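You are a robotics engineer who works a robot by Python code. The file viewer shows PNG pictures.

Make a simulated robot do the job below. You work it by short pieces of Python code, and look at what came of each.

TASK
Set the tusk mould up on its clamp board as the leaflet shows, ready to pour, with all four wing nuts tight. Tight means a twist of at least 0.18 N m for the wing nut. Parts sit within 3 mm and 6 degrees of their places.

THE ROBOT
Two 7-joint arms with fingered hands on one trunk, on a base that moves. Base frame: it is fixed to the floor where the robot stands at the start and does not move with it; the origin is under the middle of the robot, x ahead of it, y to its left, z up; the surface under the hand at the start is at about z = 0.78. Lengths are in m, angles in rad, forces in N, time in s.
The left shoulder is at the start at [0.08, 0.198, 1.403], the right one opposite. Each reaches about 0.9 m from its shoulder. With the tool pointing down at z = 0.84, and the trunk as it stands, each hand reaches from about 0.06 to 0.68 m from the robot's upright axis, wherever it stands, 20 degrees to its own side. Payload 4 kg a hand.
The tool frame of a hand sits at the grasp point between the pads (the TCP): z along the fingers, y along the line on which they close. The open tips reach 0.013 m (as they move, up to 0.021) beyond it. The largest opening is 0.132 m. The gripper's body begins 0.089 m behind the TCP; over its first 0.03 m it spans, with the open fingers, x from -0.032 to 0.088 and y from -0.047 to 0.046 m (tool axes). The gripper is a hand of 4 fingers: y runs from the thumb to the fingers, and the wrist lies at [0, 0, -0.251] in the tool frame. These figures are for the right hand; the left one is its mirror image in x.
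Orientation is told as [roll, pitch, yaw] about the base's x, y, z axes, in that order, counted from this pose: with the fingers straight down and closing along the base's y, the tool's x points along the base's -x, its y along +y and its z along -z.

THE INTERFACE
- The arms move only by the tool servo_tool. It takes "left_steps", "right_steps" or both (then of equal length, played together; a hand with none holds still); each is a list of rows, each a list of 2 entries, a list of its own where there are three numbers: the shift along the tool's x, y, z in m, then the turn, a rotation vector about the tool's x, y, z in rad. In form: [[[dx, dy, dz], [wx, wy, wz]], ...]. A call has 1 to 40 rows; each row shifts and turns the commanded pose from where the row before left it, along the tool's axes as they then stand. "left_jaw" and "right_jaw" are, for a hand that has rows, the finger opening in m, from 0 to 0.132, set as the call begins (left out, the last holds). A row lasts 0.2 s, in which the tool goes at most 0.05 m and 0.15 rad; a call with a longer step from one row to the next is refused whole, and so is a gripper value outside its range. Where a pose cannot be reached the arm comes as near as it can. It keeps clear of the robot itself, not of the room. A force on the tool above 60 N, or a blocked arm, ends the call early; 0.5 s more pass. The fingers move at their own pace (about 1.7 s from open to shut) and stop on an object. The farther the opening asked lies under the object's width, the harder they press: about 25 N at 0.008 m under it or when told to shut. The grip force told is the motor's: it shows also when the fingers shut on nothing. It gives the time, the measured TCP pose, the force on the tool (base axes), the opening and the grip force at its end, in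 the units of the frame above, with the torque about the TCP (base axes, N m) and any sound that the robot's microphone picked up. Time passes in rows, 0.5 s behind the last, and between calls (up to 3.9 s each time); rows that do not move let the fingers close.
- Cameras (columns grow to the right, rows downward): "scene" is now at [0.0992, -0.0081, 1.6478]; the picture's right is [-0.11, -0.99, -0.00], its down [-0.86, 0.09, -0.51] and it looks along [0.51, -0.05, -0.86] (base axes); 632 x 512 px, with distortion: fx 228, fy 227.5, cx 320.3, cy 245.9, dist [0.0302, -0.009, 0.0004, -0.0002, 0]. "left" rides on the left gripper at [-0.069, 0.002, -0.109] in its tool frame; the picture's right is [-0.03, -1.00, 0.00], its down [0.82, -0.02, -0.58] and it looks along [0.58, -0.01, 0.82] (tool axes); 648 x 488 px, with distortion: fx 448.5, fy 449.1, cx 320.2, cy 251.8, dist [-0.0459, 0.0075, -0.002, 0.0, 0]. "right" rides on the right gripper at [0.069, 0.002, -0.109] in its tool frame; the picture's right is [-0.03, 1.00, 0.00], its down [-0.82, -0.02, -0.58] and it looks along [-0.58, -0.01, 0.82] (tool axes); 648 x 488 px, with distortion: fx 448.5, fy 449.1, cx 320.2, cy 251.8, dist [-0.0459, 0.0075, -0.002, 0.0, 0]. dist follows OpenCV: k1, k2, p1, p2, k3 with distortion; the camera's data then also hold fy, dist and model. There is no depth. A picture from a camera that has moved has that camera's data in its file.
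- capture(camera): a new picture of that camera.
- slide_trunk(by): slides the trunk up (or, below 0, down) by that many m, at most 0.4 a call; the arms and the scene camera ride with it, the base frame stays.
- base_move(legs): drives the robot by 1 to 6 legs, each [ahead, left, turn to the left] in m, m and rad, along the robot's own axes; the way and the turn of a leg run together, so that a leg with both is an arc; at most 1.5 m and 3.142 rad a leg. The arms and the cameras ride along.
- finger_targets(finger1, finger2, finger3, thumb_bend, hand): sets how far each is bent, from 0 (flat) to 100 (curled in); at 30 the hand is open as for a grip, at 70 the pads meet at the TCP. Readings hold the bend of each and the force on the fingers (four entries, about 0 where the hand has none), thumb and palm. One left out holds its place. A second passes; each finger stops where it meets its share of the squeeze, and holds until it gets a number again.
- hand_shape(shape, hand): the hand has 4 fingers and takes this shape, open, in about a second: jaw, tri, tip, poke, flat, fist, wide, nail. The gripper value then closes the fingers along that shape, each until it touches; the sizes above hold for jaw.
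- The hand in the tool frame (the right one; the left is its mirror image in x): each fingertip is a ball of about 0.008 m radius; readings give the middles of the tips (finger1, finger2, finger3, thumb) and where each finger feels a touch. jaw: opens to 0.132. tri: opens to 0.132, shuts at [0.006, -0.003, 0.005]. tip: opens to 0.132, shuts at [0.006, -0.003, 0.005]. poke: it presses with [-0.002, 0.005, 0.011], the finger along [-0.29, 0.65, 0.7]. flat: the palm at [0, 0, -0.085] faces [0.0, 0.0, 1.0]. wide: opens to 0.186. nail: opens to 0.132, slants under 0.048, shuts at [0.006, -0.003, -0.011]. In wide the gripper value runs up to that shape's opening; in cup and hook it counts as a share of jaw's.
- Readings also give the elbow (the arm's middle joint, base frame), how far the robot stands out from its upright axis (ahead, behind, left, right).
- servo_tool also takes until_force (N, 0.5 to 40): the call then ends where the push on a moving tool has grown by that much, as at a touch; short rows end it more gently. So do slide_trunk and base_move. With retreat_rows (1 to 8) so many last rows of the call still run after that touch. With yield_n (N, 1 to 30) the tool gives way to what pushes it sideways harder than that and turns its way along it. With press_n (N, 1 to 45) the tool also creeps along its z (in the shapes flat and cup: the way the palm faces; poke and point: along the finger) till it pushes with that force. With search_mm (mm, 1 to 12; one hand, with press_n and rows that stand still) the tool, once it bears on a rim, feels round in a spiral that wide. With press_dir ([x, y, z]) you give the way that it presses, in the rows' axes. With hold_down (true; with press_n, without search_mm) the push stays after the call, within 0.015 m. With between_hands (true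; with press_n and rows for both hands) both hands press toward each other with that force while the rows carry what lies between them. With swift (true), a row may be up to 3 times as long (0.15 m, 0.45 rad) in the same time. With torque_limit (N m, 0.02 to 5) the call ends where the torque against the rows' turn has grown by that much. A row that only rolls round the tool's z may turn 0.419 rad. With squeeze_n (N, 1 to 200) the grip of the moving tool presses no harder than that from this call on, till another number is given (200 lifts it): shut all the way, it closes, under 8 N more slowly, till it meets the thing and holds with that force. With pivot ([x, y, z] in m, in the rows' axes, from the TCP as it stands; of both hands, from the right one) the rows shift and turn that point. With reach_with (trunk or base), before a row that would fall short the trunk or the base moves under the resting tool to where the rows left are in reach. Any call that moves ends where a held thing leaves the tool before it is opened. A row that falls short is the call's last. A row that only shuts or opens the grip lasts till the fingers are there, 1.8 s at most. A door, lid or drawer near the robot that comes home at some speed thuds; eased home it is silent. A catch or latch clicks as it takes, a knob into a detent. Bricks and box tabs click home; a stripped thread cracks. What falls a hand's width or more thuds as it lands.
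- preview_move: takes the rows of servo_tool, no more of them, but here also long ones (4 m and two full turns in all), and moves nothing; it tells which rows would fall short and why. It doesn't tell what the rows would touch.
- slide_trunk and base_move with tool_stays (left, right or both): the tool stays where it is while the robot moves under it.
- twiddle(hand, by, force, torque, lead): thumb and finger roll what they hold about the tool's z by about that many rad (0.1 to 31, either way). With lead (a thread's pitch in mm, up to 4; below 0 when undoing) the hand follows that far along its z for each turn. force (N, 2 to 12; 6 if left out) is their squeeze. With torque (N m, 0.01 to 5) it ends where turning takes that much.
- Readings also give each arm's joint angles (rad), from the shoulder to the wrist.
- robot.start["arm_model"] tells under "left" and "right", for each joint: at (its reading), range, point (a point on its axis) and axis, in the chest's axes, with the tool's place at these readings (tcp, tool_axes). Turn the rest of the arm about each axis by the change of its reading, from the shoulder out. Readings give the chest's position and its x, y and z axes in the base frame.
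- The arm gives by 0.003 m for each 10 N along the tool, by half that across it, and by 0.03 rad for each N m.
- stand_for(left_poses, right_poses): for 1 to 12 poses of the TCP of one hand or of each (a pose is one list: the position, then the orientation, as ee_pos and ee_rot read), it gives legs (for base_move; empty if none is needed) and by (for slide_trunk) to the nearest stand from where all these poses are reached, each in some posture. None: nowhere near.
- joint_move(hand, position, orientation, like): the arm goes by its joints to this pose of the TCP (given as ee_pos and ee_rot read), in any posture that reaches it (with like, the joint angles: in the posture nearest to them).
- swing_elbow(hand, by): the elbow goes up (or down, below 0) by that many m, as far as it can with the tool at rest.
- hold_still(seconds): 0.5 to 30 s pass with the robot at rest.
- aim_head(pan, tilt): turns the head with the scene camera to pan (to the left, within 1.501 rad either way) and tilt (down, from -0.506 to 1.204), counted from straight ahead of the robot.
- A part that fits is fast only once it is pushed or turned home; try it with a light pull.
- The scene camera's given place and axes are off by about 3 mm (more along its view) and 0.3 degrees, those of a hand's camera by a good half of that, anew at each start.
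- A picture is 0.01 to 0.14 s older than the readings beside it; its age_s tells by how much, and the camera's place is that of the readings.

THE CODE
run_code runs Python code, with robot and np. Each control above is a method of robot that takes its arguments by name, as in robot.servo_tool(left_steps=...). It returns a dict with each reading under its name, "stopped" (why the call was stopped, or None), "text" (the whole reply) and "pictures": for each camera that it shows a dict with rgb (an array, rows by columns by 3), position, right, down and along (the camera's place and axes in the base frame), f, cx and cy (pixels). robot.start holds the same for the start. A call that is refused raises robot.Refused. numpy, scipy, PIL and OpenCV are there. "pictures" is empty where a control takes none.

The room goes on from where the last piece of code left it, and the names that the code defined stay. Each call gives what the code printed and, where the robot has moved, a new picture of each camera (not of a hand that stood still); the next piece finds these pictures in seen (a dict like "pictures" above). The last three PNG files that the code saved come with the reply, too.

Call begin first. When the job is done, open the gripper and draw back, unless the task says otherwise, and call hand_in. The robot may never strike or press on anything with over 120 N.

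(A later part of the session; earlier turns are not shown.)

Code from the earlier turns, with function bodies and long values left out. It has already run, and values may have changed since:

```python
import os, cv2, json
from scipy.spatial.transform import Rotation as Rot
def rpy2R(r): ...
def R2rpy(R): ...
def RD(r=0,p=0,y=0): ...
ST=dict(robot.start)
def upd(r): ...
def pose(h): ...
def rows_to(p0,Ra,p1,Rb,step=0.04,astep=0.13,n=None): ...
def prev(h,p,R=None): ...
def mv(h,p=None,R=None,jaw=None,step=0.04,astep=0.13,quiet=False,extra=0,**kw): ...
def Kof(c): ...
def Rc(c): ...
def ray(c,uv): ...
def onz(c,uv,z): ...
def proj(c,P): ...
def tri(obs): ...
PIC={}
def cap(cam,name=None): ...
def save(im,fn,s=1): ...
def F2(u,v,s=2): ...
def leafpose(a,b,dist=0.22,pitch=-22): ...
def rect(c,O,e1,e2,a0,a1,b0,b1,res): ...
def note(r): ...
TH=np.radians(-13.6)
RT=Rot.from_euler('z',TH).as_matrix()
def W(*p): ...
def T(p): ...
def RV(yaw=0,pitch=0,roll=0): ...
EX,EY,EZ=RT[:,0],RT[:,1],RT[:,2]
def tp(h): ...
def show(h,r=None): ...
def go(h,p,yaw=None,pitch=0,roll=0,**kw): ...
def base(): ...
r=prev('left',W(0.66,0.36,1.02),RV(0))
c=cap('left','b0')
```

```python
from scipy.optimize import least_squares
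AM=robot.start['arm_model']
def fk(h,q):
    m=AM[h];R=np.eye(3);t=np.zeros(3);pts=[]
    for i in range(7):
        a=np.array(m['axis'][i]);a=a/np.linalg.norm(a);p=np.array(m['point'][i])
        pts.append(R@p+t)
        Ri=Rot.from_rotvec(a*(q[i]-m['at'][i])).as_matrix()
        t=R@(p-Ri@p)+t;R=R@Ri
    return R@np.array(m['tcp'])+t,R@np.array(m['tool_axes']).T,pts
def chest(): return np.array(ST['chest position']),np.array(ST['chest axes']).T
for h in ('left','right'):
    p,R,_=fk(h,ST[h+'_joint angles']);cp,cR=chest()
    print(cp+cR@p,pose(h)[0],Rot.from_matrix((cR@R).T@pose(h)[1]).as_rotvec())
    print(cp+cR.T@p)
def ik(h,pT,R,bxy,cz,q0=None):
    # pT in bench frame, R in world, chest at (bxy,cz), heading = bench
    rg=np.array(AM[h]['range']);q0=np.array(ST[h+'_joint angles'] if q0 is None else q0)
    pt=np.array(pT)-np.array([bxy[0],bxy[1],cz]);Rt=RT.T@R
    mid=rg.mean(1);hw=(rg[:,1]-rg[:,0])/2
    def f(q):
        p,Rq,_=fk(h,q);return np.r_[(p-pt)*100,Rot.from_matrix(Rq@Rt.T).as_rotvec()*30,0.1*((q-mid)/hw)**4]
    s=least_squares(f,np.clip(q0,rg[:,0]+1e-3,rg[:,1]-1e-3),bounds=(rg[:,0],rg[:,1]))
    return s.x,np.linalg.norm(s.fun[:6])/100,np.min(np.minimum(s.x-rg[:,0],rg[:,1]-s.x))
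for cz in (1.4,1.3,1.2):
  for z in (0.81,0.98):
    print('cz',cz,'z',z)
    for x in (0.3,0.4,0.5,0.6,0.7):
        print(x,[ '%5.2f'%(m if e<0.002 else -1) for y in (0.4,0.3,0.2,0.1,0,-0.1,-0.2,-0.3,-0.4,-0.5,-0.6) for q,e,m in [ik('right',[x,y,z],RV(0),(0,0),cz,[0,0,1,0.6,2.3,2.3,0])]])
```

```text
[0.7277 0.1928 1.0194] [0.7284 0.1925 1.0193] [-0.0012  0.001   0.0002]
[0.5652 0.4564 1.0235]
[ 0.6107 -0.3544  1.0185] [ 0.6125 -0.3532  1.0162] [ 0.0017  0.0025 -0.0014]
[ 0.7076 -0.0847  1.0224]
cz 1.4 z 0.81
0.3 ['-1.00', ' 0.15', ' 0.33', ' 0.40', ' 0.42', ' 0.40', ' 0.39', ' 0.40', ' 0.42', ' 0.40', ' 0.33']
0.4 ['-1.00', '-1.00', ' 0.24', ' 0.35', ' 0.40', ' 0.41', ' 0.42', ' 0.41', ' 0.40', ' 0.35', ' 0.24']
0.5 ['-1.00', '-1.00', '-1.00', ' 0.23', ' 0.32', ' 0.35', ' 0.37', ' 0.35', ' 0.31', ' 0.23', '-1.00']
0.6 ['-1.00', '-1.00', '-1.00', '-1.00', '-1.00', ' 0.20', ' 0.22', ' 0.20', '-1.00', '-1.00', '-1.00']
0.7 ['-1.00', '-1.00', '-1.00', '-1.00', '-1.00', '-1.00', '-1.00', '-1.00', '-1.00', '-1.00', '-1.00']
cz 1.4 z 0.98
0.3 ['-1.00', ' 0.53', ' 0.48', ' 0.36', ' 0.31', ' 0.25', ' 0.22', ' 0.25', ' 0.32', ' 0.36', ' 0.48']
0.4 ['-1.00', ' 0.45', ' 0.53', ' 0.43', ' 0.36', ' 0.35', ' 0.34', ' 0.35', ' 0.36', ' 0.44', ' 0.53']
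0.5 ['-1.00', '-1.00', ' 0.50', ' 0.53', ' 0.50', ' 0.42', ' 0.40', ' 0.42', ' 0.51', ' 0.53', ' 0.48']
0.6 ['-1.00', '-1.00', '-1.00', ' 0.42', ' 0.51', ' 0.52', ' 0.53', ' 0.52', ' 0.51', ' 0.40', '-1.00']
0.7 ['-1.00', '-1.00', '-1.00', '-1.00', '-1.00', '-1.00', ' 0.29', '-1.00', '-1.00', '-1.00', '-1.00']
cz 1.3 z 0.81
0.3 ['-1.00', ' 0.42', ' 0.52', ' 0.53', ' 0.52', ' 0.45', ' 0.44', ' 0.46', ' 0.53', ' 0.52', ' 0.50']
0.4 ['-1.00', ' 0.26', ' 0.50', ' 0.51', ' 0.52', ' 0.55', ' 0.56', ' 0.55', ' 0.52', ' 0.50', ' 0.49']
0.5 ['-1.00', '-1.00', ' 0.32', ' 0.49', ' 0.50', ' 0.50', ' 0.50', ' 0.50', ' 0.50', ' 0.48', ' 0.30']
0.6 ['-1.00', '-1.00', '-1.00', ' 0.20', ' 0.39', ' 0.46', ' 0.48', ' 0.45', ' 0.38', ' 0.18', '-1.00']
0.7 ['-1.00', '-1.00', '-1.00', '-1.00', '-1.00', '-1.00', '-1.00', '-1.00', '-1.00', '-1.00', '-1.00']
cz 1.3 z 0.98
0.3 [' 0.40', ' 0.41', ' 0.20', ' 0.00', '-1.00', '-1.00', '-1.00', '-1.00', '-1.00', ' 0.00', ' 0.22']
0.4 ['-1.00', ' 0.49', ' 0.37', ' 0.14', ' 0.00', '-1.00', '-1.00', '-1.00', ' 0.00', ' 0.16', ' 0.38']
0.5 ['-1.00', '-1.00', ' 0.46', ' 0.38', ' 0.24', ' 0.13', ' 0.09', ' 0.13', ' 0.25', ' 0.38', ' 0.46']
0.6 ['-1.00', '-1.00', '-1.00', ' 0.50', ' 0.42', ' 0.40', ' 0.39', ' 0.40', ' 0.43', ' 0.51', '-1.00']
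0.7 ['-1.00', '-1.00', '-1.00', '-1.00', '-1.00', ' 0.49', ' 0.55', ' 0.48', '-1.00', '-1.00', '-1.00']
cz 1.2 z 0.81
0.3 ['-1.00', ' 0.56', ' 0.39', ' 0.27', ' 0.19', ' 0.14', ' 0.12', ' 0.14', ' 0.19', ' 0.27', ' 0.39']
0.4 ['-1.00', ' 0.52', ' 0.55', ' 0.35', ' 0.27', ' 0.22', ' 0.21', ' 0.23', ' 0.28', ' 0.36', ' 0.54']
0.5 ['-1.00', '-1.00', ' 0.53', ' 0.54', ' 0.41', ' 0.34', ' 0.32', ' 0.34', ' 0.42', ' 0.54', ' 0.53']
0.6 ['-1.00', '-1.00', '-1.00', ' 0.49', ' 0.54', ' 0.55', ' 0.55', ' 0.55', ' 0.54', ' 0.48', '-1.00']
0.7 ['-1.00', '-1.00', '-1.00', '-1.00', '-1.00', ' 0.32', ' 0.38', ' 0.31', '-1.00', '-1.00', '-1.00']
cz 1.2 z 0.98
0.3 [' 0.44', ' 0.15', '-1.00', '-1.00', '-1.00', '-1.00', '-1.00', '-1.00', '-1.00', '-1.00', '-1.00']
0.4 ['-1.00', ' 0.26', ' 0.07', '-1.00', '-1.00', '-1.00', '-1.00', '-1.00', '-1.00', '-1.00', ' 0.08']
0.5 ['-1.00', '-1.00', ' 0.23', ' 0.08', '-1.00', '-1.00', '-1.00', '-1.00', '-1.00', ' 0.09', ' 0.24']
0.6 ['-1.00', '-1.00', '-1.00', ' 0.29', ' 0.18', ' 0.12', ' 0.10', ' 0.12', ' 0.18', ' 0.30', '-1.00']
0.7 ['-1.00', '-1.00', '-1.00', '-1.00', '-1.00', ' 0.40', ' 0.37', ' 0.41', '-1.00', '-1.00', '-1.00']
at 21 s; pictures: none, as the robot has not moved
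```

```python
c=PIC['s0']
for n,uv in dict(door1=(155,225),door2=(95,335),frame=(237,178)).items(): print(n,T(onz(c,uv,0.0)))
go('left',[0.55,0.45,1.06],0)
r=upd(robot.base_move(legs=[[0.045,0,0]]));note(r)
r=upd(robot.slide_trunk(by=-0.035));note(r);print(base(),ST['chest position'])
VIEWS=[]
def snap(h,name):
    c=cap(h,name);c['tcp']=pose(h);c['hand']=h;c['name']=name;return c
def top(c,x0,x1,y0,y1,z,res=0.0004):
    # picture seen from above: up = bench X, right = -bench Y
    return rect(c,np.array([0,0,z]),-EY,EX,-y1,-y0,x0,x1,res)
for i,(x,y,yaw,pit) in enumerate([(0.62,-0.28,0,15),(0.47,-0.28,0,15),(0.47,-0.12,0,15),(0.47,0.05,0,15),(0.62,0.0,0,15)]):
    go('right',[x,y,0.97],yaw,pit);snap('right','tray%d'%i)
save(np.hstack([PIC['tray4']['rgb'][::-1,::-1],PIC['tray0']['rgb'][::-1,::-1]]),'a.png',1)
save(np.hstack([PIC['tray%d'%i]['rgb'][::-1,::-1] for i in (3,2,1)]),'b.png',1)
```

```text
door1 [1.0922 1.6066 0.    ]
door2 [0.1835 1.5489 0.    ]
frame [1.7534 1.0833 0.    ]
l t=22.2 T [0.5501 0.4532 1.0606] rpy [ 0.1 -0.4  0. ] F [ 0.1 -0.2  0.1] M [0.   0.04 0.  ] w 0.132 g 0.1 stop 
(array([0.1345, 0.0023]), np.float64(0.13549181442565497)) [0.1346, -0.0315, 1.388]
r t=26.1 T [ 0.6203 -0.28    0.969 ] rpy [ 0.3 15.1  0.1] F [-0.1  0.9 -0.3] M [ 0.01  0.01 -0.02] w 0.1319 g 0.1 stop 
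r t=28.1 T [ 0.4798 -0.2827  0.9692] rpy [-0.3 15.1 -0.1] F [-0.1 -1.2  0.2] M [-0.01 -0.01  0.01] w 0.1319 g 0.0 stop 
   NOTE: right hand out of reach, approached as far as the arm can: row 4 (row 4: the arm would meet the robot's body; short by 0.009 m and 0.0 rad)
r t=28.7 T [ 0.478  -0.2748  0.9682] rpy [-0.3 15.1 -0.1] F [-0.8  0.1  0.3] M [ 0.02 -0.01 -0.05] w 0.1319 g 0.1 stop 
   NOTE: right hand out of reach, approached as far as the arm can: row 1 (row 1: the arm would meet the robot's body; short by 0.027 m and 0.0 rad)
r t=29.0 T [ 0.4784 -0.2751  0.968 ] rpy [-0.3 15.1 -0.1] F [0.1 0.  0.4] M [-0.04 -0.02 -0.01] w 0.1319 g 0.1 stop 
   NOTE: right hand out of reach, approached as far as the arm can: row 1 (row 1: the arm would meet the robot's body; short by 0.037 m and 0.0 rad)
r t=29.6 T [ 0.4816 -0.2674  0.9687] rpy [-0.5 15.  -0.2] F [-0.2  0.5  0.6] M [-0.02 -0.   -0.02] w 0.1319 g 0.0 stop 
   NOTE: right hand out of reach, approached as far as the arm can: row 1 (row 1: the arm would meet the robot's body; short by 0.03 m and 0.0 rad)
at 30 s; pictures: scene, right, left, a.png, b.png
```

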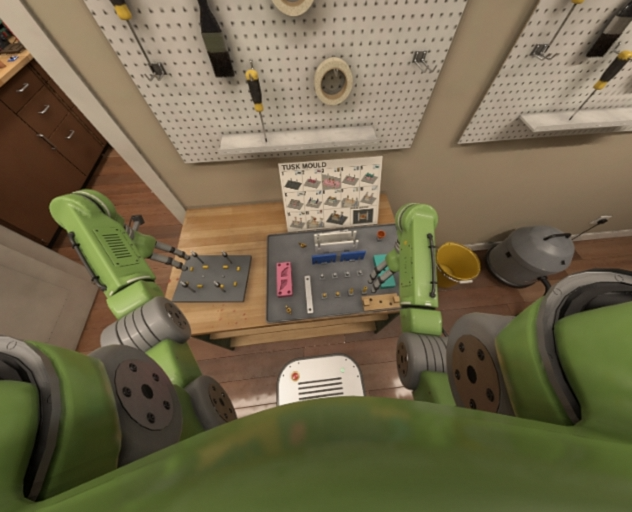

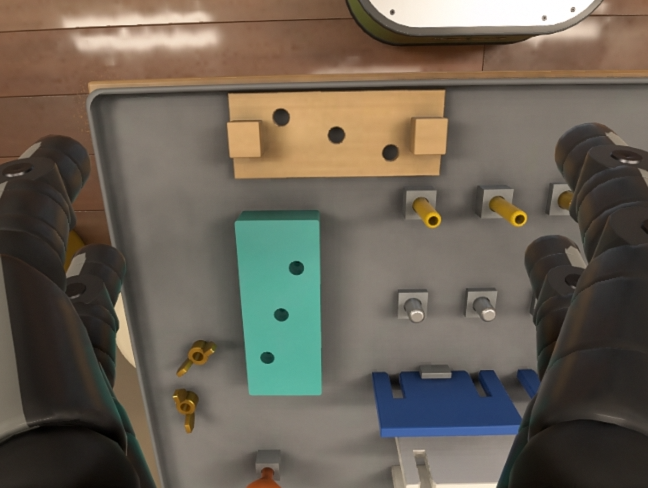

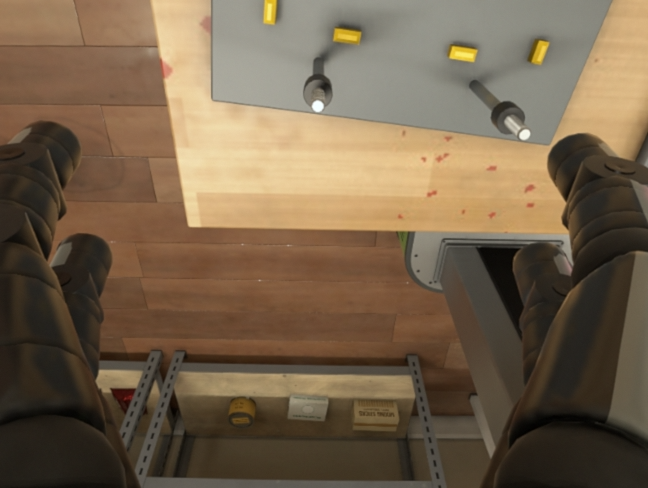

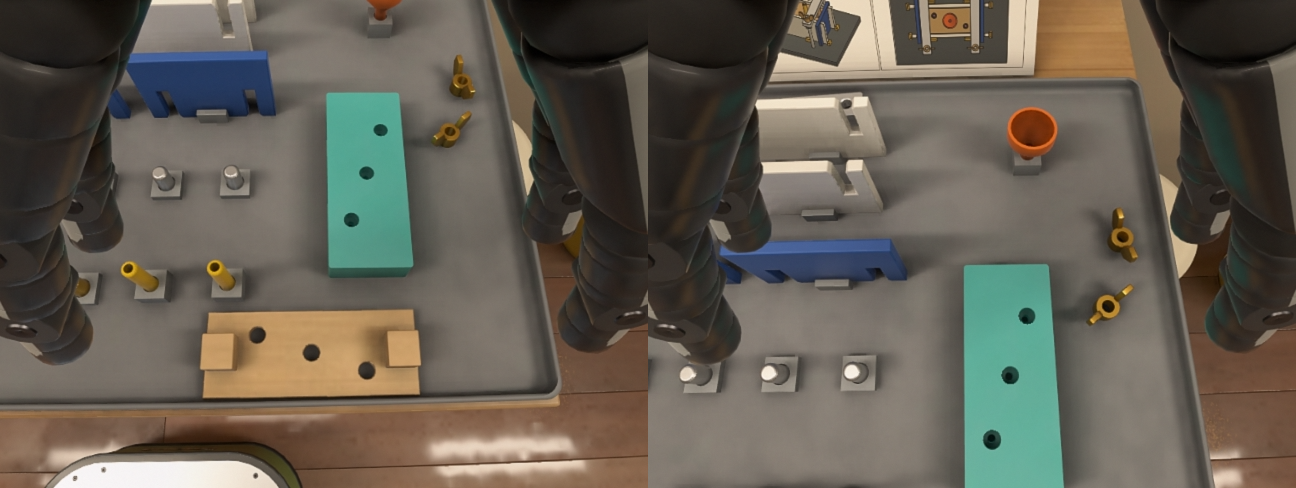

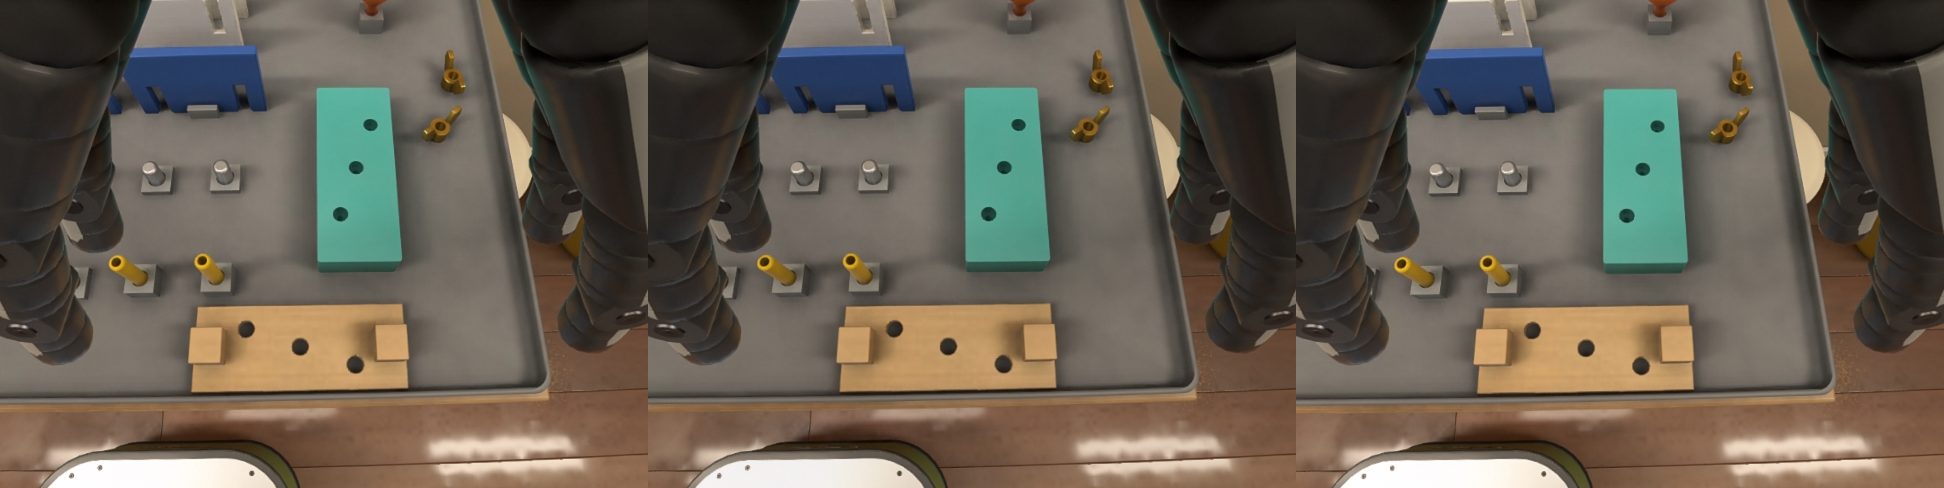

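```python
class Short(Exception): pass
def go(h,p,yaw=None,pitch=0,roll=0,chk=True,**kw):
    r=mv(h,W(p),None if yaw is None else RV(yaw,pitch,roll),**kw)
    if chk and (r['stopped'] or 'out of reach' in r['text']):
        if kw.get('quiet'): show(h)
        raise Short(r['stopped'] or 'reach')
    return r
print(ST['right_joint angles'],T(ST['right_elbow']))
go('right',[0.56,-0.28,0.96],0,5)
for i,(x,y,z,yaw,pit) in enumerate([(0.56,-0.12,0.96,0,10),(0.56,0.06,0.96,0,15),(0.64,0.04,0.94,0,10)]):
    go('right',[x,y,z],yaw,pit);snap('right','tray%d'%(i+2));print(ST['right_joint angles'])
save(np.hstack([PIC['tray%d'%i]['rgb'][::-1,::-1] for i in (3,2)]),'b.png',1)
```

```text
[0.213, -0.674, 1.382, 1.093, 1.792, 2.847, 0.056] [ 0.2478 -0.2038  1.1778]
r t=30.5 T [ 0.5616 -0.2801  0.9595] rpy [ 0.5  5.5 -0. ] F [-0.3  0.3  0. ] M [-0.01 -0.02  0.  ] w 0.1319 g 0.0 stop 
r t=32.6 T [ 0.5628 -0.1239  0.9578] rpy [-0.2  9.7  0.1] F [-0.8 -0.6 -0.2] M [-0.   -0.04  0.01] w 0.1319 g 0.1 stop 
[-0.185, -0.344, 1.138, 1.054, 2.026, 2.698, 0.621]
r t=34.2 T [0.5572 0.0625 0.9605] rpy [-0.3 14.6  0.3] F [0.6 0.9 0.8] M [ 0.    0.03 -0.01] w 0.1319 g 0.1 stop 
[-0.569, 0.119, 0.78, 0.922, 2.091, 2.756, 0.991]
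r t=35.2 T [0.6425 0.0404 0.9411] rpy [-0.  10.5 -0.2] F [ 0.2 -0.4 -0.6] M [ 0.   -0.01 -0.02] w 0.1319 g 0.1 stop 
[-0.464, 0.401, 0.459, 0.89, 2.279, 2.456, 1.112]
at 35 s; pictures: scene, right, b.png
```

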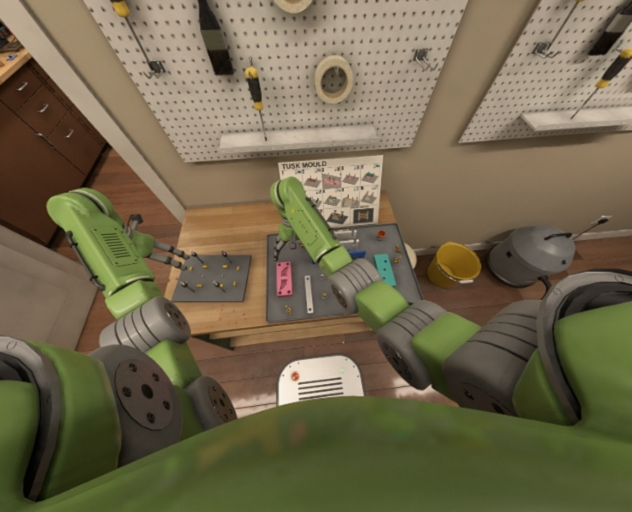

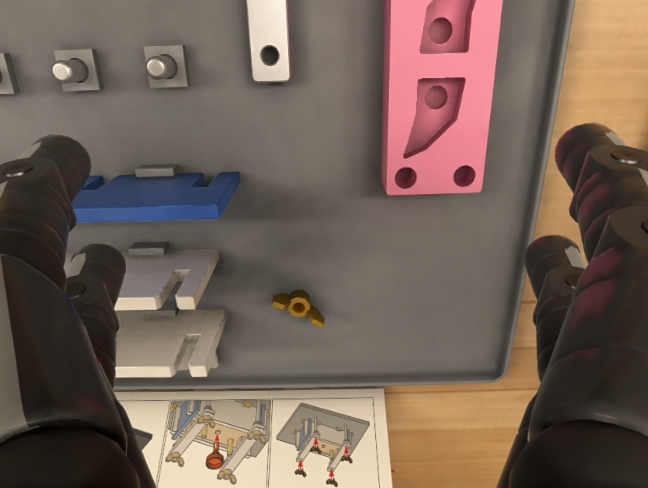

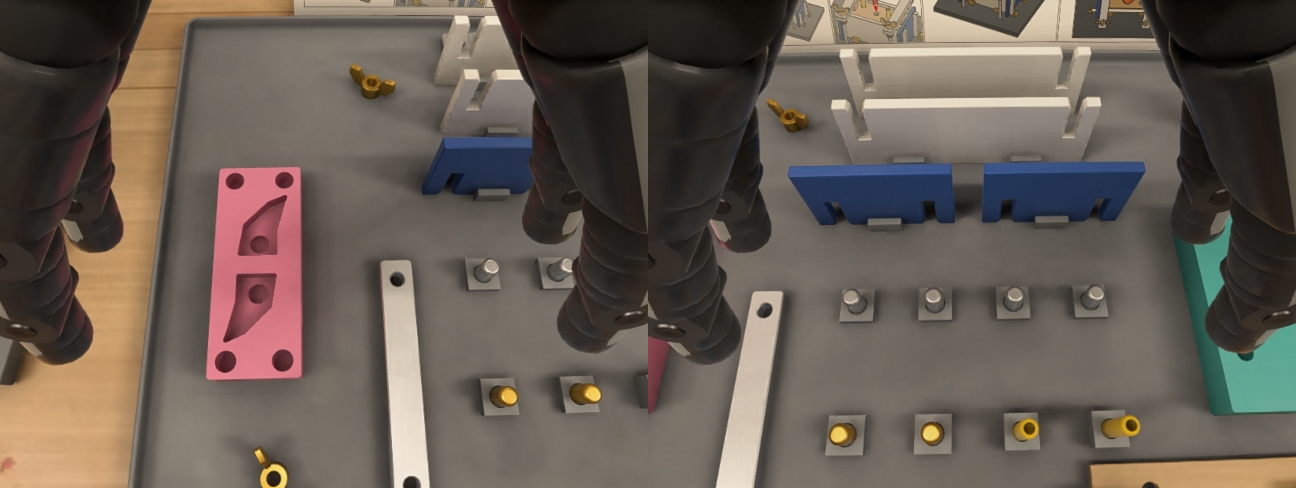

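```python
def Fl(u,v): return (647-u,487-v)
c3,c4=PIC['tray3'],PIC['tray4']
for a,b in [((234,181),(464,176)),((284,180),(405,177))]:
    P,e=tri([(c3,Fl(*a)),(c4,b)]);print(T(P),e)
pz=P[2]
ph=np.array([T(onz(c3,Fl(*uv),pz)) for uv in [(234,181),(284,180),(225,361),(282,360)]]);print(ph,ph.mean(0))
Q=ph.mean(0)
def lookpos(Q,yaw,back,z):
    a=np.radians(yaw);return [Q[0]-back*np.cos(a),Q[1]-back*np.sin(a),z]
CAL=[]
for yaw,back,z in [(0,0.04,0.93),(-50,0.03,0.92),(-100,0.02,0.92),(-50,0.0,0.90),(0,0.0,0.90),(55,0.04,0.93),(110,0.03,0.92),(160,0.03,0.92)]:
    go('right',lookpos(Q,yaw,back,z),yaw,quiet=True,extra=2);CAL.append(snap('right','cal%d'%len(CAL)));print(tp('right'),ST['right_joint angles'][6])
save(np.vstack([np.hstack([c['rgb'][::2,::2] for c in CAL[:4]]),np.hstack([c['rgb'][::2,::2] for c in CAL[4:]])]),'a.png')
```

```text
[0.6642 0.1239 0.8045] [array([-0.5, -0.3]), array([0.6, 0.3])]
[0.6635 0.0891 0.8063] [array([-0.6, -0.3]), array([0.7, 0.3])]
[[0.6635 0.1239 0.8063]
 [0.6637 0.0895 0.8063]
 [0.5436 0.1227 0.8063]
 [0.5437 0.0888 0.8063]] [0.6036 0.1062 0.8063]
(array([0.5609, 0.1057, 0.9299]), array([ 0.3438, -0.2292, -0.2083])) 1.389
(array([0.5859, 0.1282, 0.9184]), array([ -0.3438,  -0.2292, -50.1129])) 2.323
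r t=40.2 T [0.603  0.1274 0.9223] rpy [  0.1   0.5 -91.8] F [0.9 0.6 0.1] M [ 0.03  0.04 -0.02] w 0.1319 g 0.1 stop 
   NOTE: right hand out of reach, approached as far as the arm can: row 7 (row 7: joint 7 at its end (1 is at the shoulder); short by 0.003 m and 0.122 rad)
Traceback (most recent call last):
  File "code14", line 13, in <module>
    go('right',lookpos(Q,yaw,back,z),yaw,quiet=True,extra=2);CAL.append(snap('right','cal%d'%len(CAL)));print(tp('right'),ST['right_joint angles'][6])
    ~~^^^^^^^^^^^^^^^^^^^^^^^^^^^^^^^^^^^^^^^^^^^^^^^^^^^^^^
  File "code13", line 7, in go
    raise Short(r['stopped'] or 'reach')
Short: reach
at 40 s; pictures: scene, right
```

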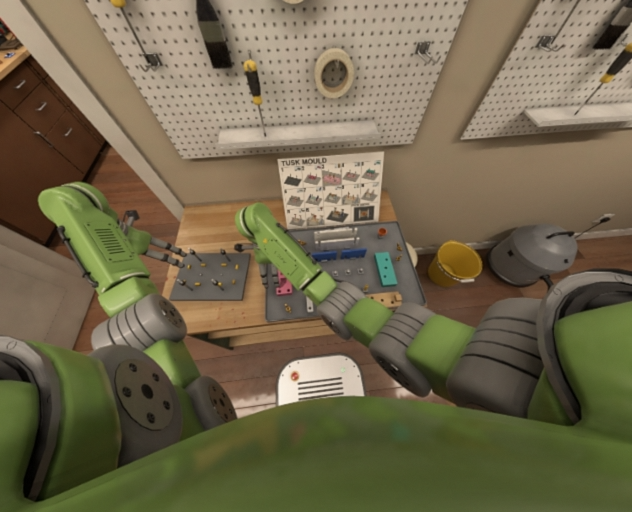

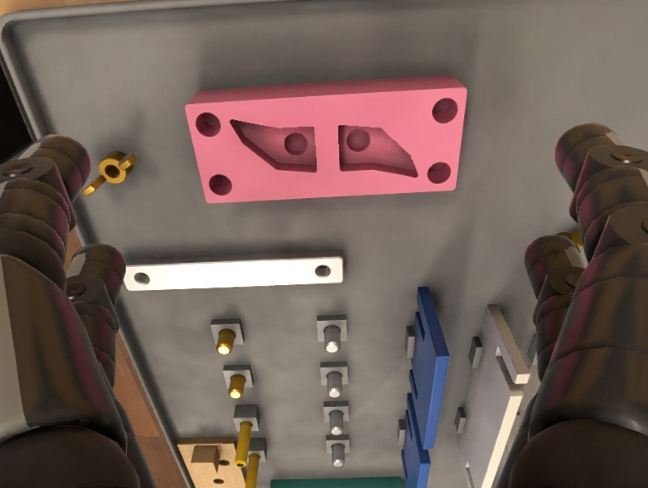

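```python
robot.hold_still(seconds=0.5);CAL.append(snap('right','cal2'))
for yaw,back,z in [(-45,0.0,0.89),(0,0.0,0.89),(55,0.04,0.93),(110,0.03,0.92),(160,0.03,0.91),(90,0.02,0.88)]:
    go('right',lookpos(Q,yaw,back,z),yaw,quiet=True,extra=2);CAL.append(snap('right','cal%d'%len(CAL)));print(tp('right'),ST['right_joint angles'][6])
save(np.vstack([np.hstack([c['rgb'][::2,::2] for c in CAL[3*i:3*i+3]]) for i in range(3)]),'a.png')
```

```text
(array([0.6025, 0.1043, 0.8892]), array([ -0.2865,  -0.2865, -45.0136])) 2.227
(array([0.6054, 0.1074, 0.8896]), array([-0.1719,  0.    ,  0.1355])) 1.457
(array([0.579 , 0.0724, 0.9291]), array([ 0.0573, -0.2292, 54.853 ])) 0.318
(array([0.6143, 0.079 , 0.923 ]), array([  0.0573,   0.    , 110.3153])) -0.572
(array([0.6337, 0.097 , 0.9073]), array([  0.0573,   0.2865, 159.9334])) -1.333
(array([0.6007, 0.0843, 0.8814]), array([ 0.2865, -0.1146, 89.8034])) -0.108
at 53 s; pictures: scene, right, a.png
```

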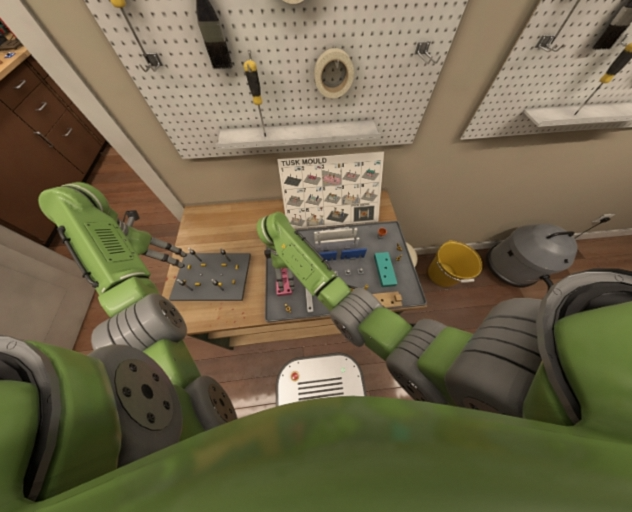

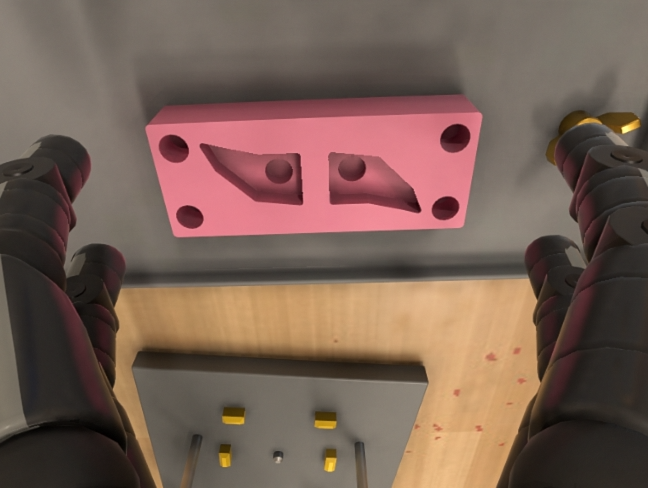

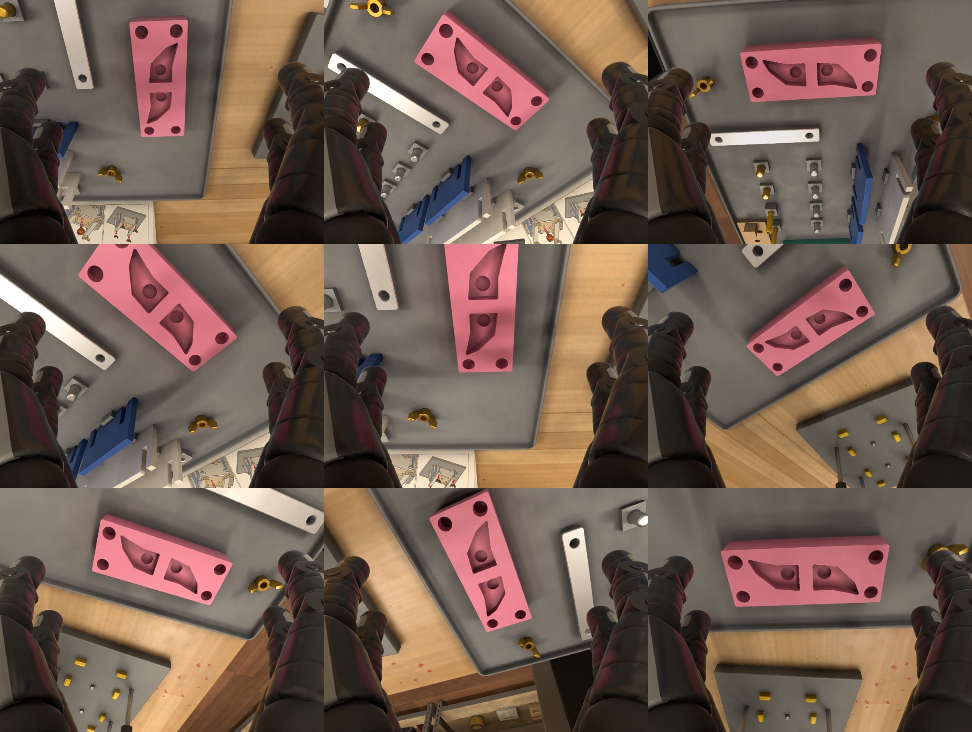

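```python
from scipy.ndimage import map_coordinates, gaussian_filter1d
DC={'right':np.zeros(6),'left':np.zeros(6)}
def camT(c,d=None,e=None):
    d=DC.get(c.get('hand','right'),np.zeros(6)) if d is None else d
    if '_M' not in c: c['_M']=Rc(c)@RT
    M=c['_M'];o=T(c['position'])+d[:3]@M;M=Rot.from_rotvec(d[3:6]).as_matrix()@M
    if e is not None: o=o+e[:3];M=M@Rot.from_rotvec(e[3:6]).as_matrix()
    return o,M
def pj(c,P,d=None,e=None):
    o,M=camT(c,d,e);X=(np.array(P,float).reshape(-1,3)-o)@M.T
    x=X[:,0]/X[:,2];y=X[:,1]/X[:,2];k1,k2,p1,p2,k3=c['dist'];r2=x*x+y*y;k=1+k1*r2+k2*r2*r2
    return np.c_[c['f']*(x*k+2*p1*x*y+p2*(r2+2*x*x))+c['cx'],c['fy']*(y*k+p1*(r2+2*y*y)+2*p2*x*y)+c['cy']]
def rayT(c,uv):
    o,M=camT(c);x=cv2.undistortPoints(np.array(uv,float).reshape(-1,1,2),Kof(c),np.array(c['dist'],float)).reshape(-1,2)
    d=np.c_[x,np.ones(len(x))]@M;return o,d/np.linalg.norm(d,axis=1,keepdims=True)
def oz(c,uv,z):
    o,d=rayT(c,uv);return np.squeeze(o+d*((z-o[2])/d[:,2])[:,None])
def triT(obs):
    A=np.zeros((3,3));b=np.zeros(3)
    for c,uv in obs:
        o,d=rayT(c,uv);M=np.eye(3)-np.outer(d[0],d[0]);A+=M;b+=M@o
    P=np.linalg.solve(A,b);return P,np.round([pj(c,P)[0]-uv for c,uv in obs],1).tolist()
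def top(c,x0,x1,y0,y1,z,res=0.0004):
    Yg,Xg=np.meshgrid(np.arange(y1,y0,-res),np.arange(x1,x0,-res))
    uv=pj(c,np.c_[Xg.ravel(),Yg.ravel(),np.full(Xg.size,z)]).reshape(Xg.shape+(2,)).astype(np.float32)
    return cv2.remap(c['rgb'],uv[...,0],uv[...,1],cv2.INTER_CUBIC)
def circ(C,r,n=28,a0=0,a1=2*np.pi):
    a=np.linspace(a0,a1,n,endpoint=False);return np.array(C)+r*np.c_[np.cos(a),np.sin(a),0*a],np.c_[-np.sin(a),np.cos(a),0*a]
def seg(A,B,n=16,m=0.08):
    A=np.array(A,float);B=np.array(B,float);t=np.linspace(m,1-m,n)[:,None];return A+t*(B-A),np.tile((B-A)/np.linalg.norm(B-A),(n,1))
def Rz(a): return Rot.from_euler('z',a,degrees=True).as_matrix()
def loc(x,y,yaw):
    R=Rz(yaw);o=np.array([x,y,0]);return lambda *p:o+R@np.array(p,float)
def rectseg(L,a,b,z,n=16): 
    C=[L(a,b,z),L(-a,b,z),L(-a,-b,z),L(a,-b,z)];return [seg(C[i],C[(i+1)%4],n) for i in range(4)]
def cat(cs): return np.vstack([c[0] for c in cs]),np.vstack([c[1] for c in cs])
def edges(c,P,Tn,S,d=None,e=None,thr=6):
    uv=pj(c,P,d,e);t=pj(c,P+1e-4*Tn,d,e)-uv;t/=np.linalg.norm(t,axis=1,keepdims=True)+1e-12;n=np.c_[-t[:,1],t[:,0]]
    s=np.arange(-S-2,S+2.01,0.25);im=c['rgb'].astype(np.float32);pr=0
    for k in (-0.8,0,0.8):
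        q=uv[:,None]+s[None,:,None]*n[:,None]+k*t[:,None]
        pr=pr+np.stack([map_coordinates(im[...,j],[q[...,1],q[...,0]],order=1,mode='nearest') for j in range(3)],-1)/3
    g=np.linalg.norm(gaussian_filter1d(pr,2.5,axis=1,order=1),axis=2)*4
    w=g*np.exp(-0.5*(s/(S*0.9))**2)*(abs(s)<=S)
    pk=np.zeros_like(g,bool);pk[:,1:-1]=(g[:,1:-1]>=g[:,:-2])&(g[:,1:-1]>g[:,2:]);w=w*pk
    i=np.clip(w.argmax(1),1,len(s)-2);ar=np.arange(len(i));a,b,cc=g[ar,i-1],g[ar,i],g[ar,i+1]
    off=s[i]+0.25*np.clip(0.5*(a-cc)/(a-2*b+cc-1e-9),-1,1)
    ok=(w[ar,i]>0)&(b>thr)&(uv[:,0]>4)&(uv[:,0]<643)&(uv[:,1]>4)&(uv[:,1]<483)
    if c.get('mask') is not None:
        ii=np.clip(uv.round().astype(int),0,[647,487]);ok&=~c['mask'][ii[:,1],ii[:,0]]
    return uv+off[:,None]*n,n,ok
def fit(model,x0,views,S=(6,3,2,1.5),prior=None,thr=6,verbose=True):
    # model(x,c)->list of curves ; x in m / deg ; prior = sigmas
    x0=np.array(x0,float);x=x0.copy();sg=np.array(prior if prior is not None else [1e3]*len(x0),float)
    for s_ in S:
        E=[edges(c,*cat(model(x,c)),s_,thr=thr) for c in views]
        def f(x): return np.concatenate([((pj(c,cat(model(x,c))[0])-q)*n).sum(1)[ok] for c,(q,n,ok) in zip(views,E)])
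        r=least_squares(lambda x:np.r_[f(x),(x-x0)/sg],x,loss='soft_l1',f_scale=0.4,x_scale='jac');x=r.x
    res=f(x)
    if verbose: print('fit',np.array2string(x,precision=4),'n',len(res),'of',sum(len(e[2]) for e in E),'med %.2f'%np.median(abs(res)))
    return x
def overlay(c,curves,s=3,box=None,pad=25,col=(0,255,0),flip=False):
    P=cat(curves)[0];uv=pj(c,P)
    if box is None: box=[max(0,int(uv[:,0].min()-pad)),max(0,int(uv[:,1].min()-pad)),min(648,int(uv[:,0].max()+pad)),min(488,int(uv[:,1].max()+pad))]
    im=cv2.resize(c['rgb'][box[1]:box[3],box[0]:box[2]],None,fx=s,fy=s,interpolation=cv2.INTER_CUBIC)
    for u,v in uv:
        if abs(u)<5000 and abs(v)<5000: cv2.circle(im,(int(round((u-box[0]+0.5)*s-0.5)),int(round((v-box[1]+0.5)*s-0.5))),1,col,-1)
    return im[::-1,::-1] if flip else im
def pinkm(x,c=None):
    L=loc(*x[:3]);z=x[3]
    return [circ(L(a*x[4],b*x[5],z),x[6]) for a in (1,-1) for b in (1,-1)]
x0=[Q[0],Q[1],0.3,0.8063,0.060,0.017,0.006]
for c in CAL: fit(pinkm,x0,[c],prior=[1,1,100,1e-5,1e-5,1e-5,1],S=(10,6,3,2))
xp=fit(pinkm,x0,CAL,S=(10,6,3,2))
```

```text
fit [0.6038 0.1058 0.3036 0.8063 0.06   0.017  0.0063] n 112 of 112 med 0.12
fit [0.6055 0.1046 0.376  0.8063 0.06   0.017  0.0064] n 112 of 112 med 0.58
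fit [0.6044 0.1047 0.4165 0.8063 0.06   0.017  0.0064] n 112 of 112 med 0.39
fit [0.6047 0.105  0.2577 0.8063 0.06   0.017  0.0063] n 90 of 112 med 0.71
fit [0.6047 0.1065 0.3114 0.8063 0.06   0.017  0.0064] n 56 of 112 med 0.08
fit [0.6035 0.1064 0.2644 0.8063 0.06   0.017  0.0064] n 112 of 112 med 0.38
fit [0.6042 0.1049 0.2347 0.8063 0.06   0.017  0.0063] n 112 of 112 med 0.22
fit [0.6033 0.1043 0.3619 0.8063 0.06   0.017  0.0063] n 112 of 112 med 0.09
fit [0.6035 0.1056 0.3989 0.8063 0.0604 0.017  0.0064] n 112 of 112 med 0.50
fit [0.6041 0.1051 0.425  0.807  0.0601 0.0171 0.0063] n 823 of 1008 med 0.69
at 53 s; pictures: none, as the robot has not moved
```

```python
def bundle(model,x0,views,hand,sp=0.0004,sr=0.0012,S=(6,3,2),prior=None,cal=True):
    x0=np.array(x0,float);nx=len(x0);nv=len(views);z=np.r_[x0,DC[hand],np.zeros(6*nv)];d0=DC[hand].copy()
    sg=np.array(prior if prior is not None else [1e3]*nx,float)
    def sp_(z): return z[:nx],z[nx:nx+6],z[nx+6:].reshape(nv,6)
    for s_ in S:
        x,d,e=sp_(z);E=[edges(c,*cat(model(x,c)),s_,d,e[i]) for i,c in enumerate(views)]
        def f(z):
            x,d,e=sp_(z);return np.concatenate([((pj(c,cat(model(x,c))[0],d,e[i])-q)*n).sum(1)[ok] for i,(c,(q,n,ok)) in enumerate(zip(views,E))])
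        def g(z):
            x,d,e=sp_(z)
            pd=d/np.array([.002]*3+[.004]*3) if cal else (d-d0)/1e-6
            rr=f(z);rr=np.sign(rr)*np.sqrt(2*0.3**2*(np.sqrt(1+(rr/0.3)**2)-1))
            return np.r_[rr/0.4,(x-x0)/sg,pd,(e/np.array([sp]*3+[sr]*3)).ravel()]
        r=least_squares(g,z,x_scale='jac');z=r.x
    x,d,e=sp_(z);cov=np.linalg.pinv(r.jac.T@r.jac);sd=np.sqrt(np.diag(cov))
    print('med',np.median(abs(f(z))).round(3),'x',x,'\nsd',sd[:nx],'\nd',d*1000,'sd',sd[nx:nx+6]*1000);
    return x,d,e
bh=[oz(CAL[2],uv,0.788) for uv in [(141,278),(322,271)]];print(bh)
def calm(x,c=None):
    return pinkm(x)+[circ([x[7],x[8],x[11]],x[12]),circ([x[9],x[10],x[11]],x[12])]+rectseg(loc(*x[:3]),x[13],x[14],x[3],12)
from scipy.ndimage import binary_dilation
# finger mask for the open jaw: pixels that are dark in all views
dark=np.mean([c['rgb'].max(2) for c in CAL+[PIC['tray0'],PIC['leaf0'],PIC['lu0']]],0)<85
MASK_OPEN=binary_dilation(dark,iterations=5)
for c in CAL: c['mask']=MASK_OPEN
x0=np.r_[xp,bh[0][:2],bh[1][:2],0.788,0.005,0.07,0.026]
x,d,e=bundle(calm,x0,CAL,'right',S=(6,4,2,1.5));print(e*1000)
```

```text
[array([0.4723, 0.0111, 0.788 ]), array([0.5975, 0.0102, 0.788 ])]
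med 0.058 x [0.604  0.105  0.3561 0.8094 0.0595 0.0169 0.0063 0.474  0.0135 0.5971 0.0134 0.7932 0.0052 0.0695 0.0278] 
sd [0.0002 0.0002 0.2125 0.0023 0.0003 0.0001 0.     0.0009 0.0007 0.0004 0.0005 0.0024 0.     0.0004 0.0002] 
d [-0.949   0.0522  0.2375  2.8668 -0.9855  0.1653] sd [0.381  1.2402 1.6641 0.6778 2.196  3.0293]
[[ 0.3952  0.113   0.4097  0.7969  0.4397 -0.2301]
 [-0.3354  0.2428 -0.7676  0.29   -1.5937  0.1273]
 [ 0.2198 -0.096   0.1157 -0.1809  0.9246  0.9083]
 [ 0.1891  0.03   -0.3149 -0.9567  0.1009 -0.9129]
 [-0.3579 -0.6099  0.5216  0.2744  0.134   0.6752]
 [ 0.1195 -0.277  -0.3904  0.4957  0.2041 -0.0384]
 [-0.5739  0.149   0.4125 -0.0891 -0.8431 -1.9078]
 [ 0.4693  0.0192  0.5665 -0.4739 -1.1317  0.4636]
 [-0.1243  0.4308 -0.5528  0.0209 -0.6039  0.8724]]
at 53 s; pictures: none, as the robot has not moved
```

```python
DC['right']=d.copy();XP=x.copy()
go('right',[0.60,0.08,1.0],0,quiet=True)
r=upd(robot.base_move(legs=[[0,0.28,0]]));note(r);print(base());show('right');show('left')
BV=[]
go('right',[0.60,0.38,0.99],0,8,extra=2,quiet=True);BV.append(snap('right','bv0'))
go('right',[0.64,0.32,0.99],80,0,extra=2,quiet=True);BV.append(snap('right','bv1'))
save(np.hstack([c['rgb'] for c in BV]),'a.png',1.5)
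```

```text
(array([0.1351, 0.2842]), np.float64(-0.32287442167900404))
r t=58.4 T [0.6012 0.3631 0.9987] rpy [-0.1 -0.3 -0.3] F [-0.5 -0.6 -0.3] M [-0.02  0.01  0.01] w 0.1319 g 0.0 stop 
l t=58.4 T [0.6002 0.7369 1.0239] rpy [-0.1  0.1 -0.4] F [-0.3  1.3 -0.1] M [-0.03  0.03 -0.02] w 0.132 g 0.2 stop
at 62 s; pictures: scene, right, left, a.png
```

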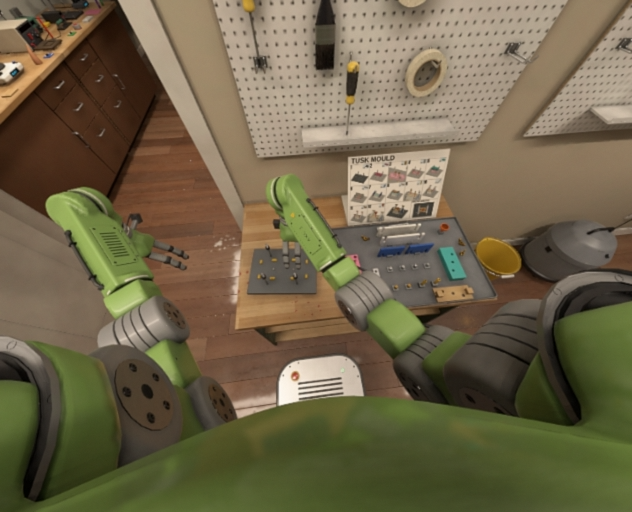

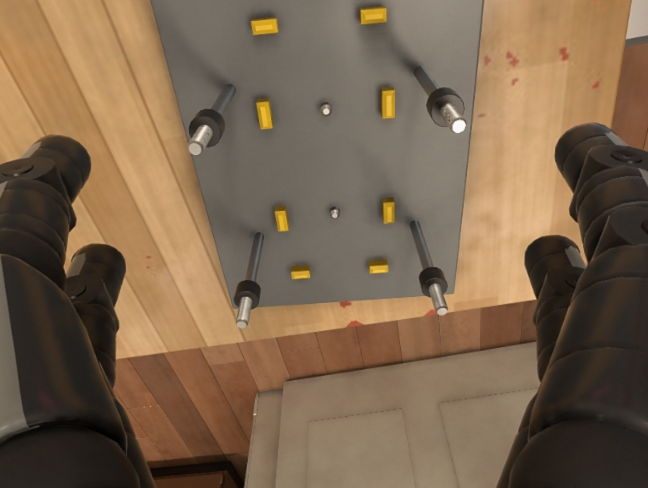

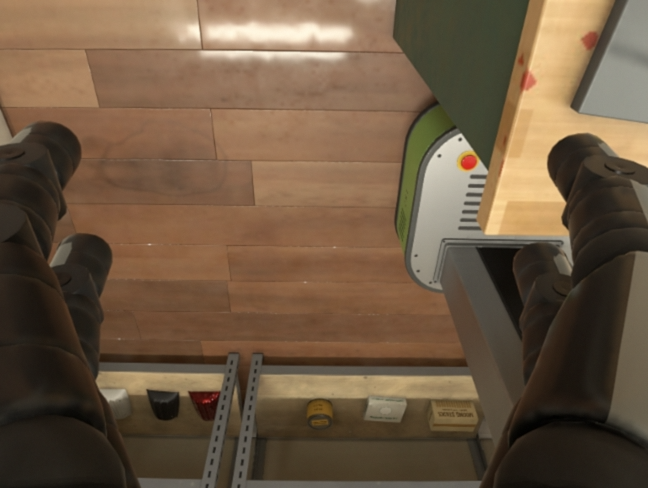

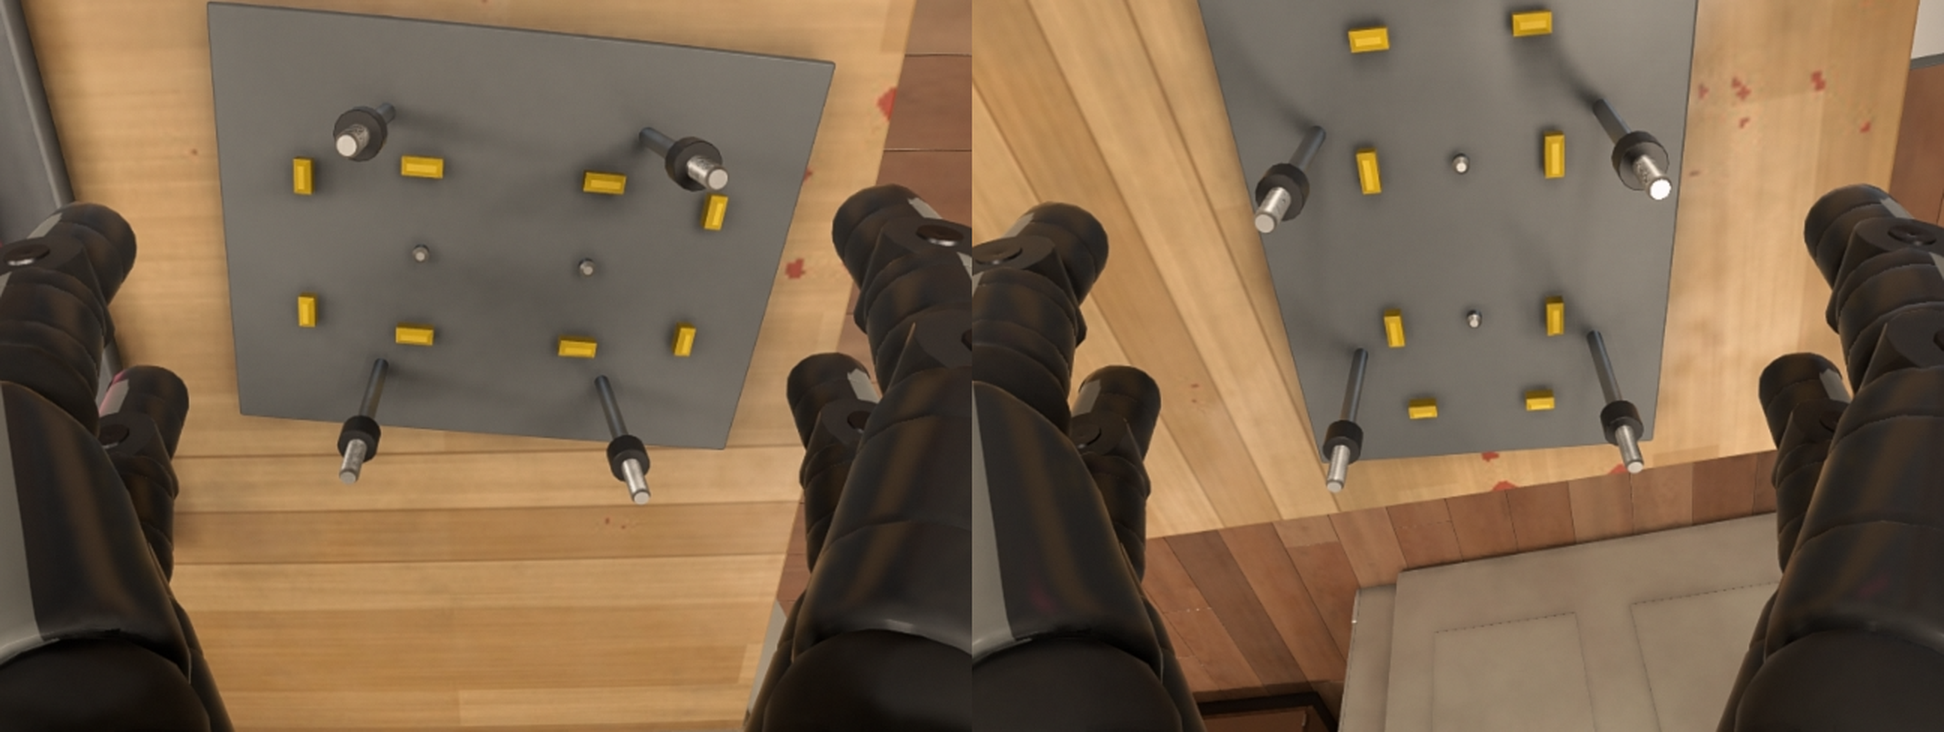

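```python
def A(u,v): return ((u+.5)/1.5-.5,(v+.5)/1.5-.5)
def B(u,v): return ((u-972+.5)/1.5-.5,(v+.5)/1.5-.5)
pts={'sNR':((346,145),(1660,188)),'sNL':((716,179),(1635,465)),'sFR':((349,476),(1265,223)),'sFL':((641,496),(1335,484)),
 'pR':((421,255),(1461,165)),'pL':((587,268),(1474,321)),'kNR':((422,167),(1554,155)),'kNL':((605,183),(1555,317)),'kFR':((414,336),(1368,172)),'kFL':((577,348),(1394,330)),
 'eNR':((302,176),(1532,23)),'eFR':((306,311),(1369,40)),'eNL':((715,212),(1540,402)),'eFL':((684,341),(1423,411)),'cNL':((834,64),(1653,439)),'bNR':((389,107),(1601,105))}
BP={}
for k,(a,b) in pts.items():
    P,e=triT([(BV[0],A(*a)),(BV[1],B(*b))]);BP[k]=P;print(k,P,e)
for uv in [(208,3),(834,64),(724,449),(241,413)]: print(oz(BV[0],A(*uv),BP['cNL'][2]))
```

```text
sNR [0.5781 0.3376 0.8953] [[-0.1, -0.1], [-0.1, 0.1]]
sNL [0.5909 0.4519 0.8964] [[0.1, 0.2], [0.1, -0.1]]
sFR [0.7019 0.3244 0.8941] [[0.3, 0.5], [0.5, -0.5]]
sFL [0.7142 0.4394 0.8945] [[0.2, 0.5], [0.3, -0.4]]
pR [0.6421 0.3491 0.8001] [[-0.0, -0.1], [-0.1, 0.1]]
pL [0.6504 0.428  0.8015] [[0.3, 0.5], [0.4, -0.4]]
kNR [0.6012 0.3522 0.802 ] [[-0.1, -0.2], [-0.2, 0.2]]
kNL [0.6101 0.4339 0.8021] [[-0.1, -0.2], [-0.2, 0.1]]
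kFR [0.6829 0.3432 0.8021] [[0.0, 0.1], [0.1, -0.1]]
kFL [0.6917 0.4248 0.8023] [[0.2, 0.3], [0.2, -0.3]]
eNR [0.6036 0.2983 0.8024] [[-0.1, -0.1], [-0.1, 0.1]]
eFR [0.668  0.2913 0.8028] [[0.1, 0.2], [0.2, -0.2]]
eNL [0.6241 0.4851 0.8036] [[0.1, 0.2], [0.1, -0.1]]
eFL [0.6885 0.478  0.8038] [[0.2, 0.4], [0.3, -0.3]]
cNL [0.5625 0.53   0.7984] [[-0.1, -0.3], [-0.2, 0.1]]
bNR [0.5772 0.3382 0.79  ] [[0.1, 0.2], [0.1, -0.1]]
[0.5338 0.2681 0.7984]
[0.5627 0.5301 0.7984]
[0.7569 0.5096 0.7984]
[0.7271 0.2463 0.7984]
at 62 s; pictures: none, as the robot has not moved
```

```python
for x,y,z,yaw in [(0.64,0.33,0.94,84),(0.67,0.37,0.95,140),(0.62,0.35,0.95,35),(0.60,0.39,0.94,-6),(0.61,0.43,0.95,-60)]:
    go('right',[x,y,z],yaw,extra=2,quiet=True);BV.append(snap('right','bv%d'%len(BV)));print(ST['right_joint angles'][6])
for c in BV: c['mask']=MASK_OPEN
def stoprect(L,a,b,ha,hb,z):
    C=[L(a+ha,b+hb,z),L(a-ha,b+hb,z),L(a-ha,b-hb,z),L(a+ha,b-hb,z)];return [seg(C[i],C[(i+1)%4],4,0.25) for i in range(4)]
def boardm(x,c=None):
    L=loc(*x[:3])
    cs=[circ(L(a*x[3],b*x[4],x[5]),x[6],16) for a in (1,-1) for b in (1,-1)]
    cs+=rectseg(L,x[7],x[8],x[9],14)
    return cs
xb=fit(boardm,[0.6463,0.3884,-6.2,0.062,0.0575,0.895,0.0028,0.097,0.132,0.795],BV,S=(5,3,2))
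save(overlay(BV[2],boardm(xb),2.5,box=[100,0,560,400]),'a.png');save(overlay(BV[5],boardm(xb),2.5,box=[60,0,600,400]),'b.png')
```

```text
-0.194
-1.049
0.635
1.442
2.459
fit [ 0.6461  0.3882 -6.3255  0.0619  0.0579  0.8957  0.0029  0.0992  0.1338  0.7958] n 685 of 840 med 0.53
at 74 s; pictures: scene, right, a.png, b.png
```

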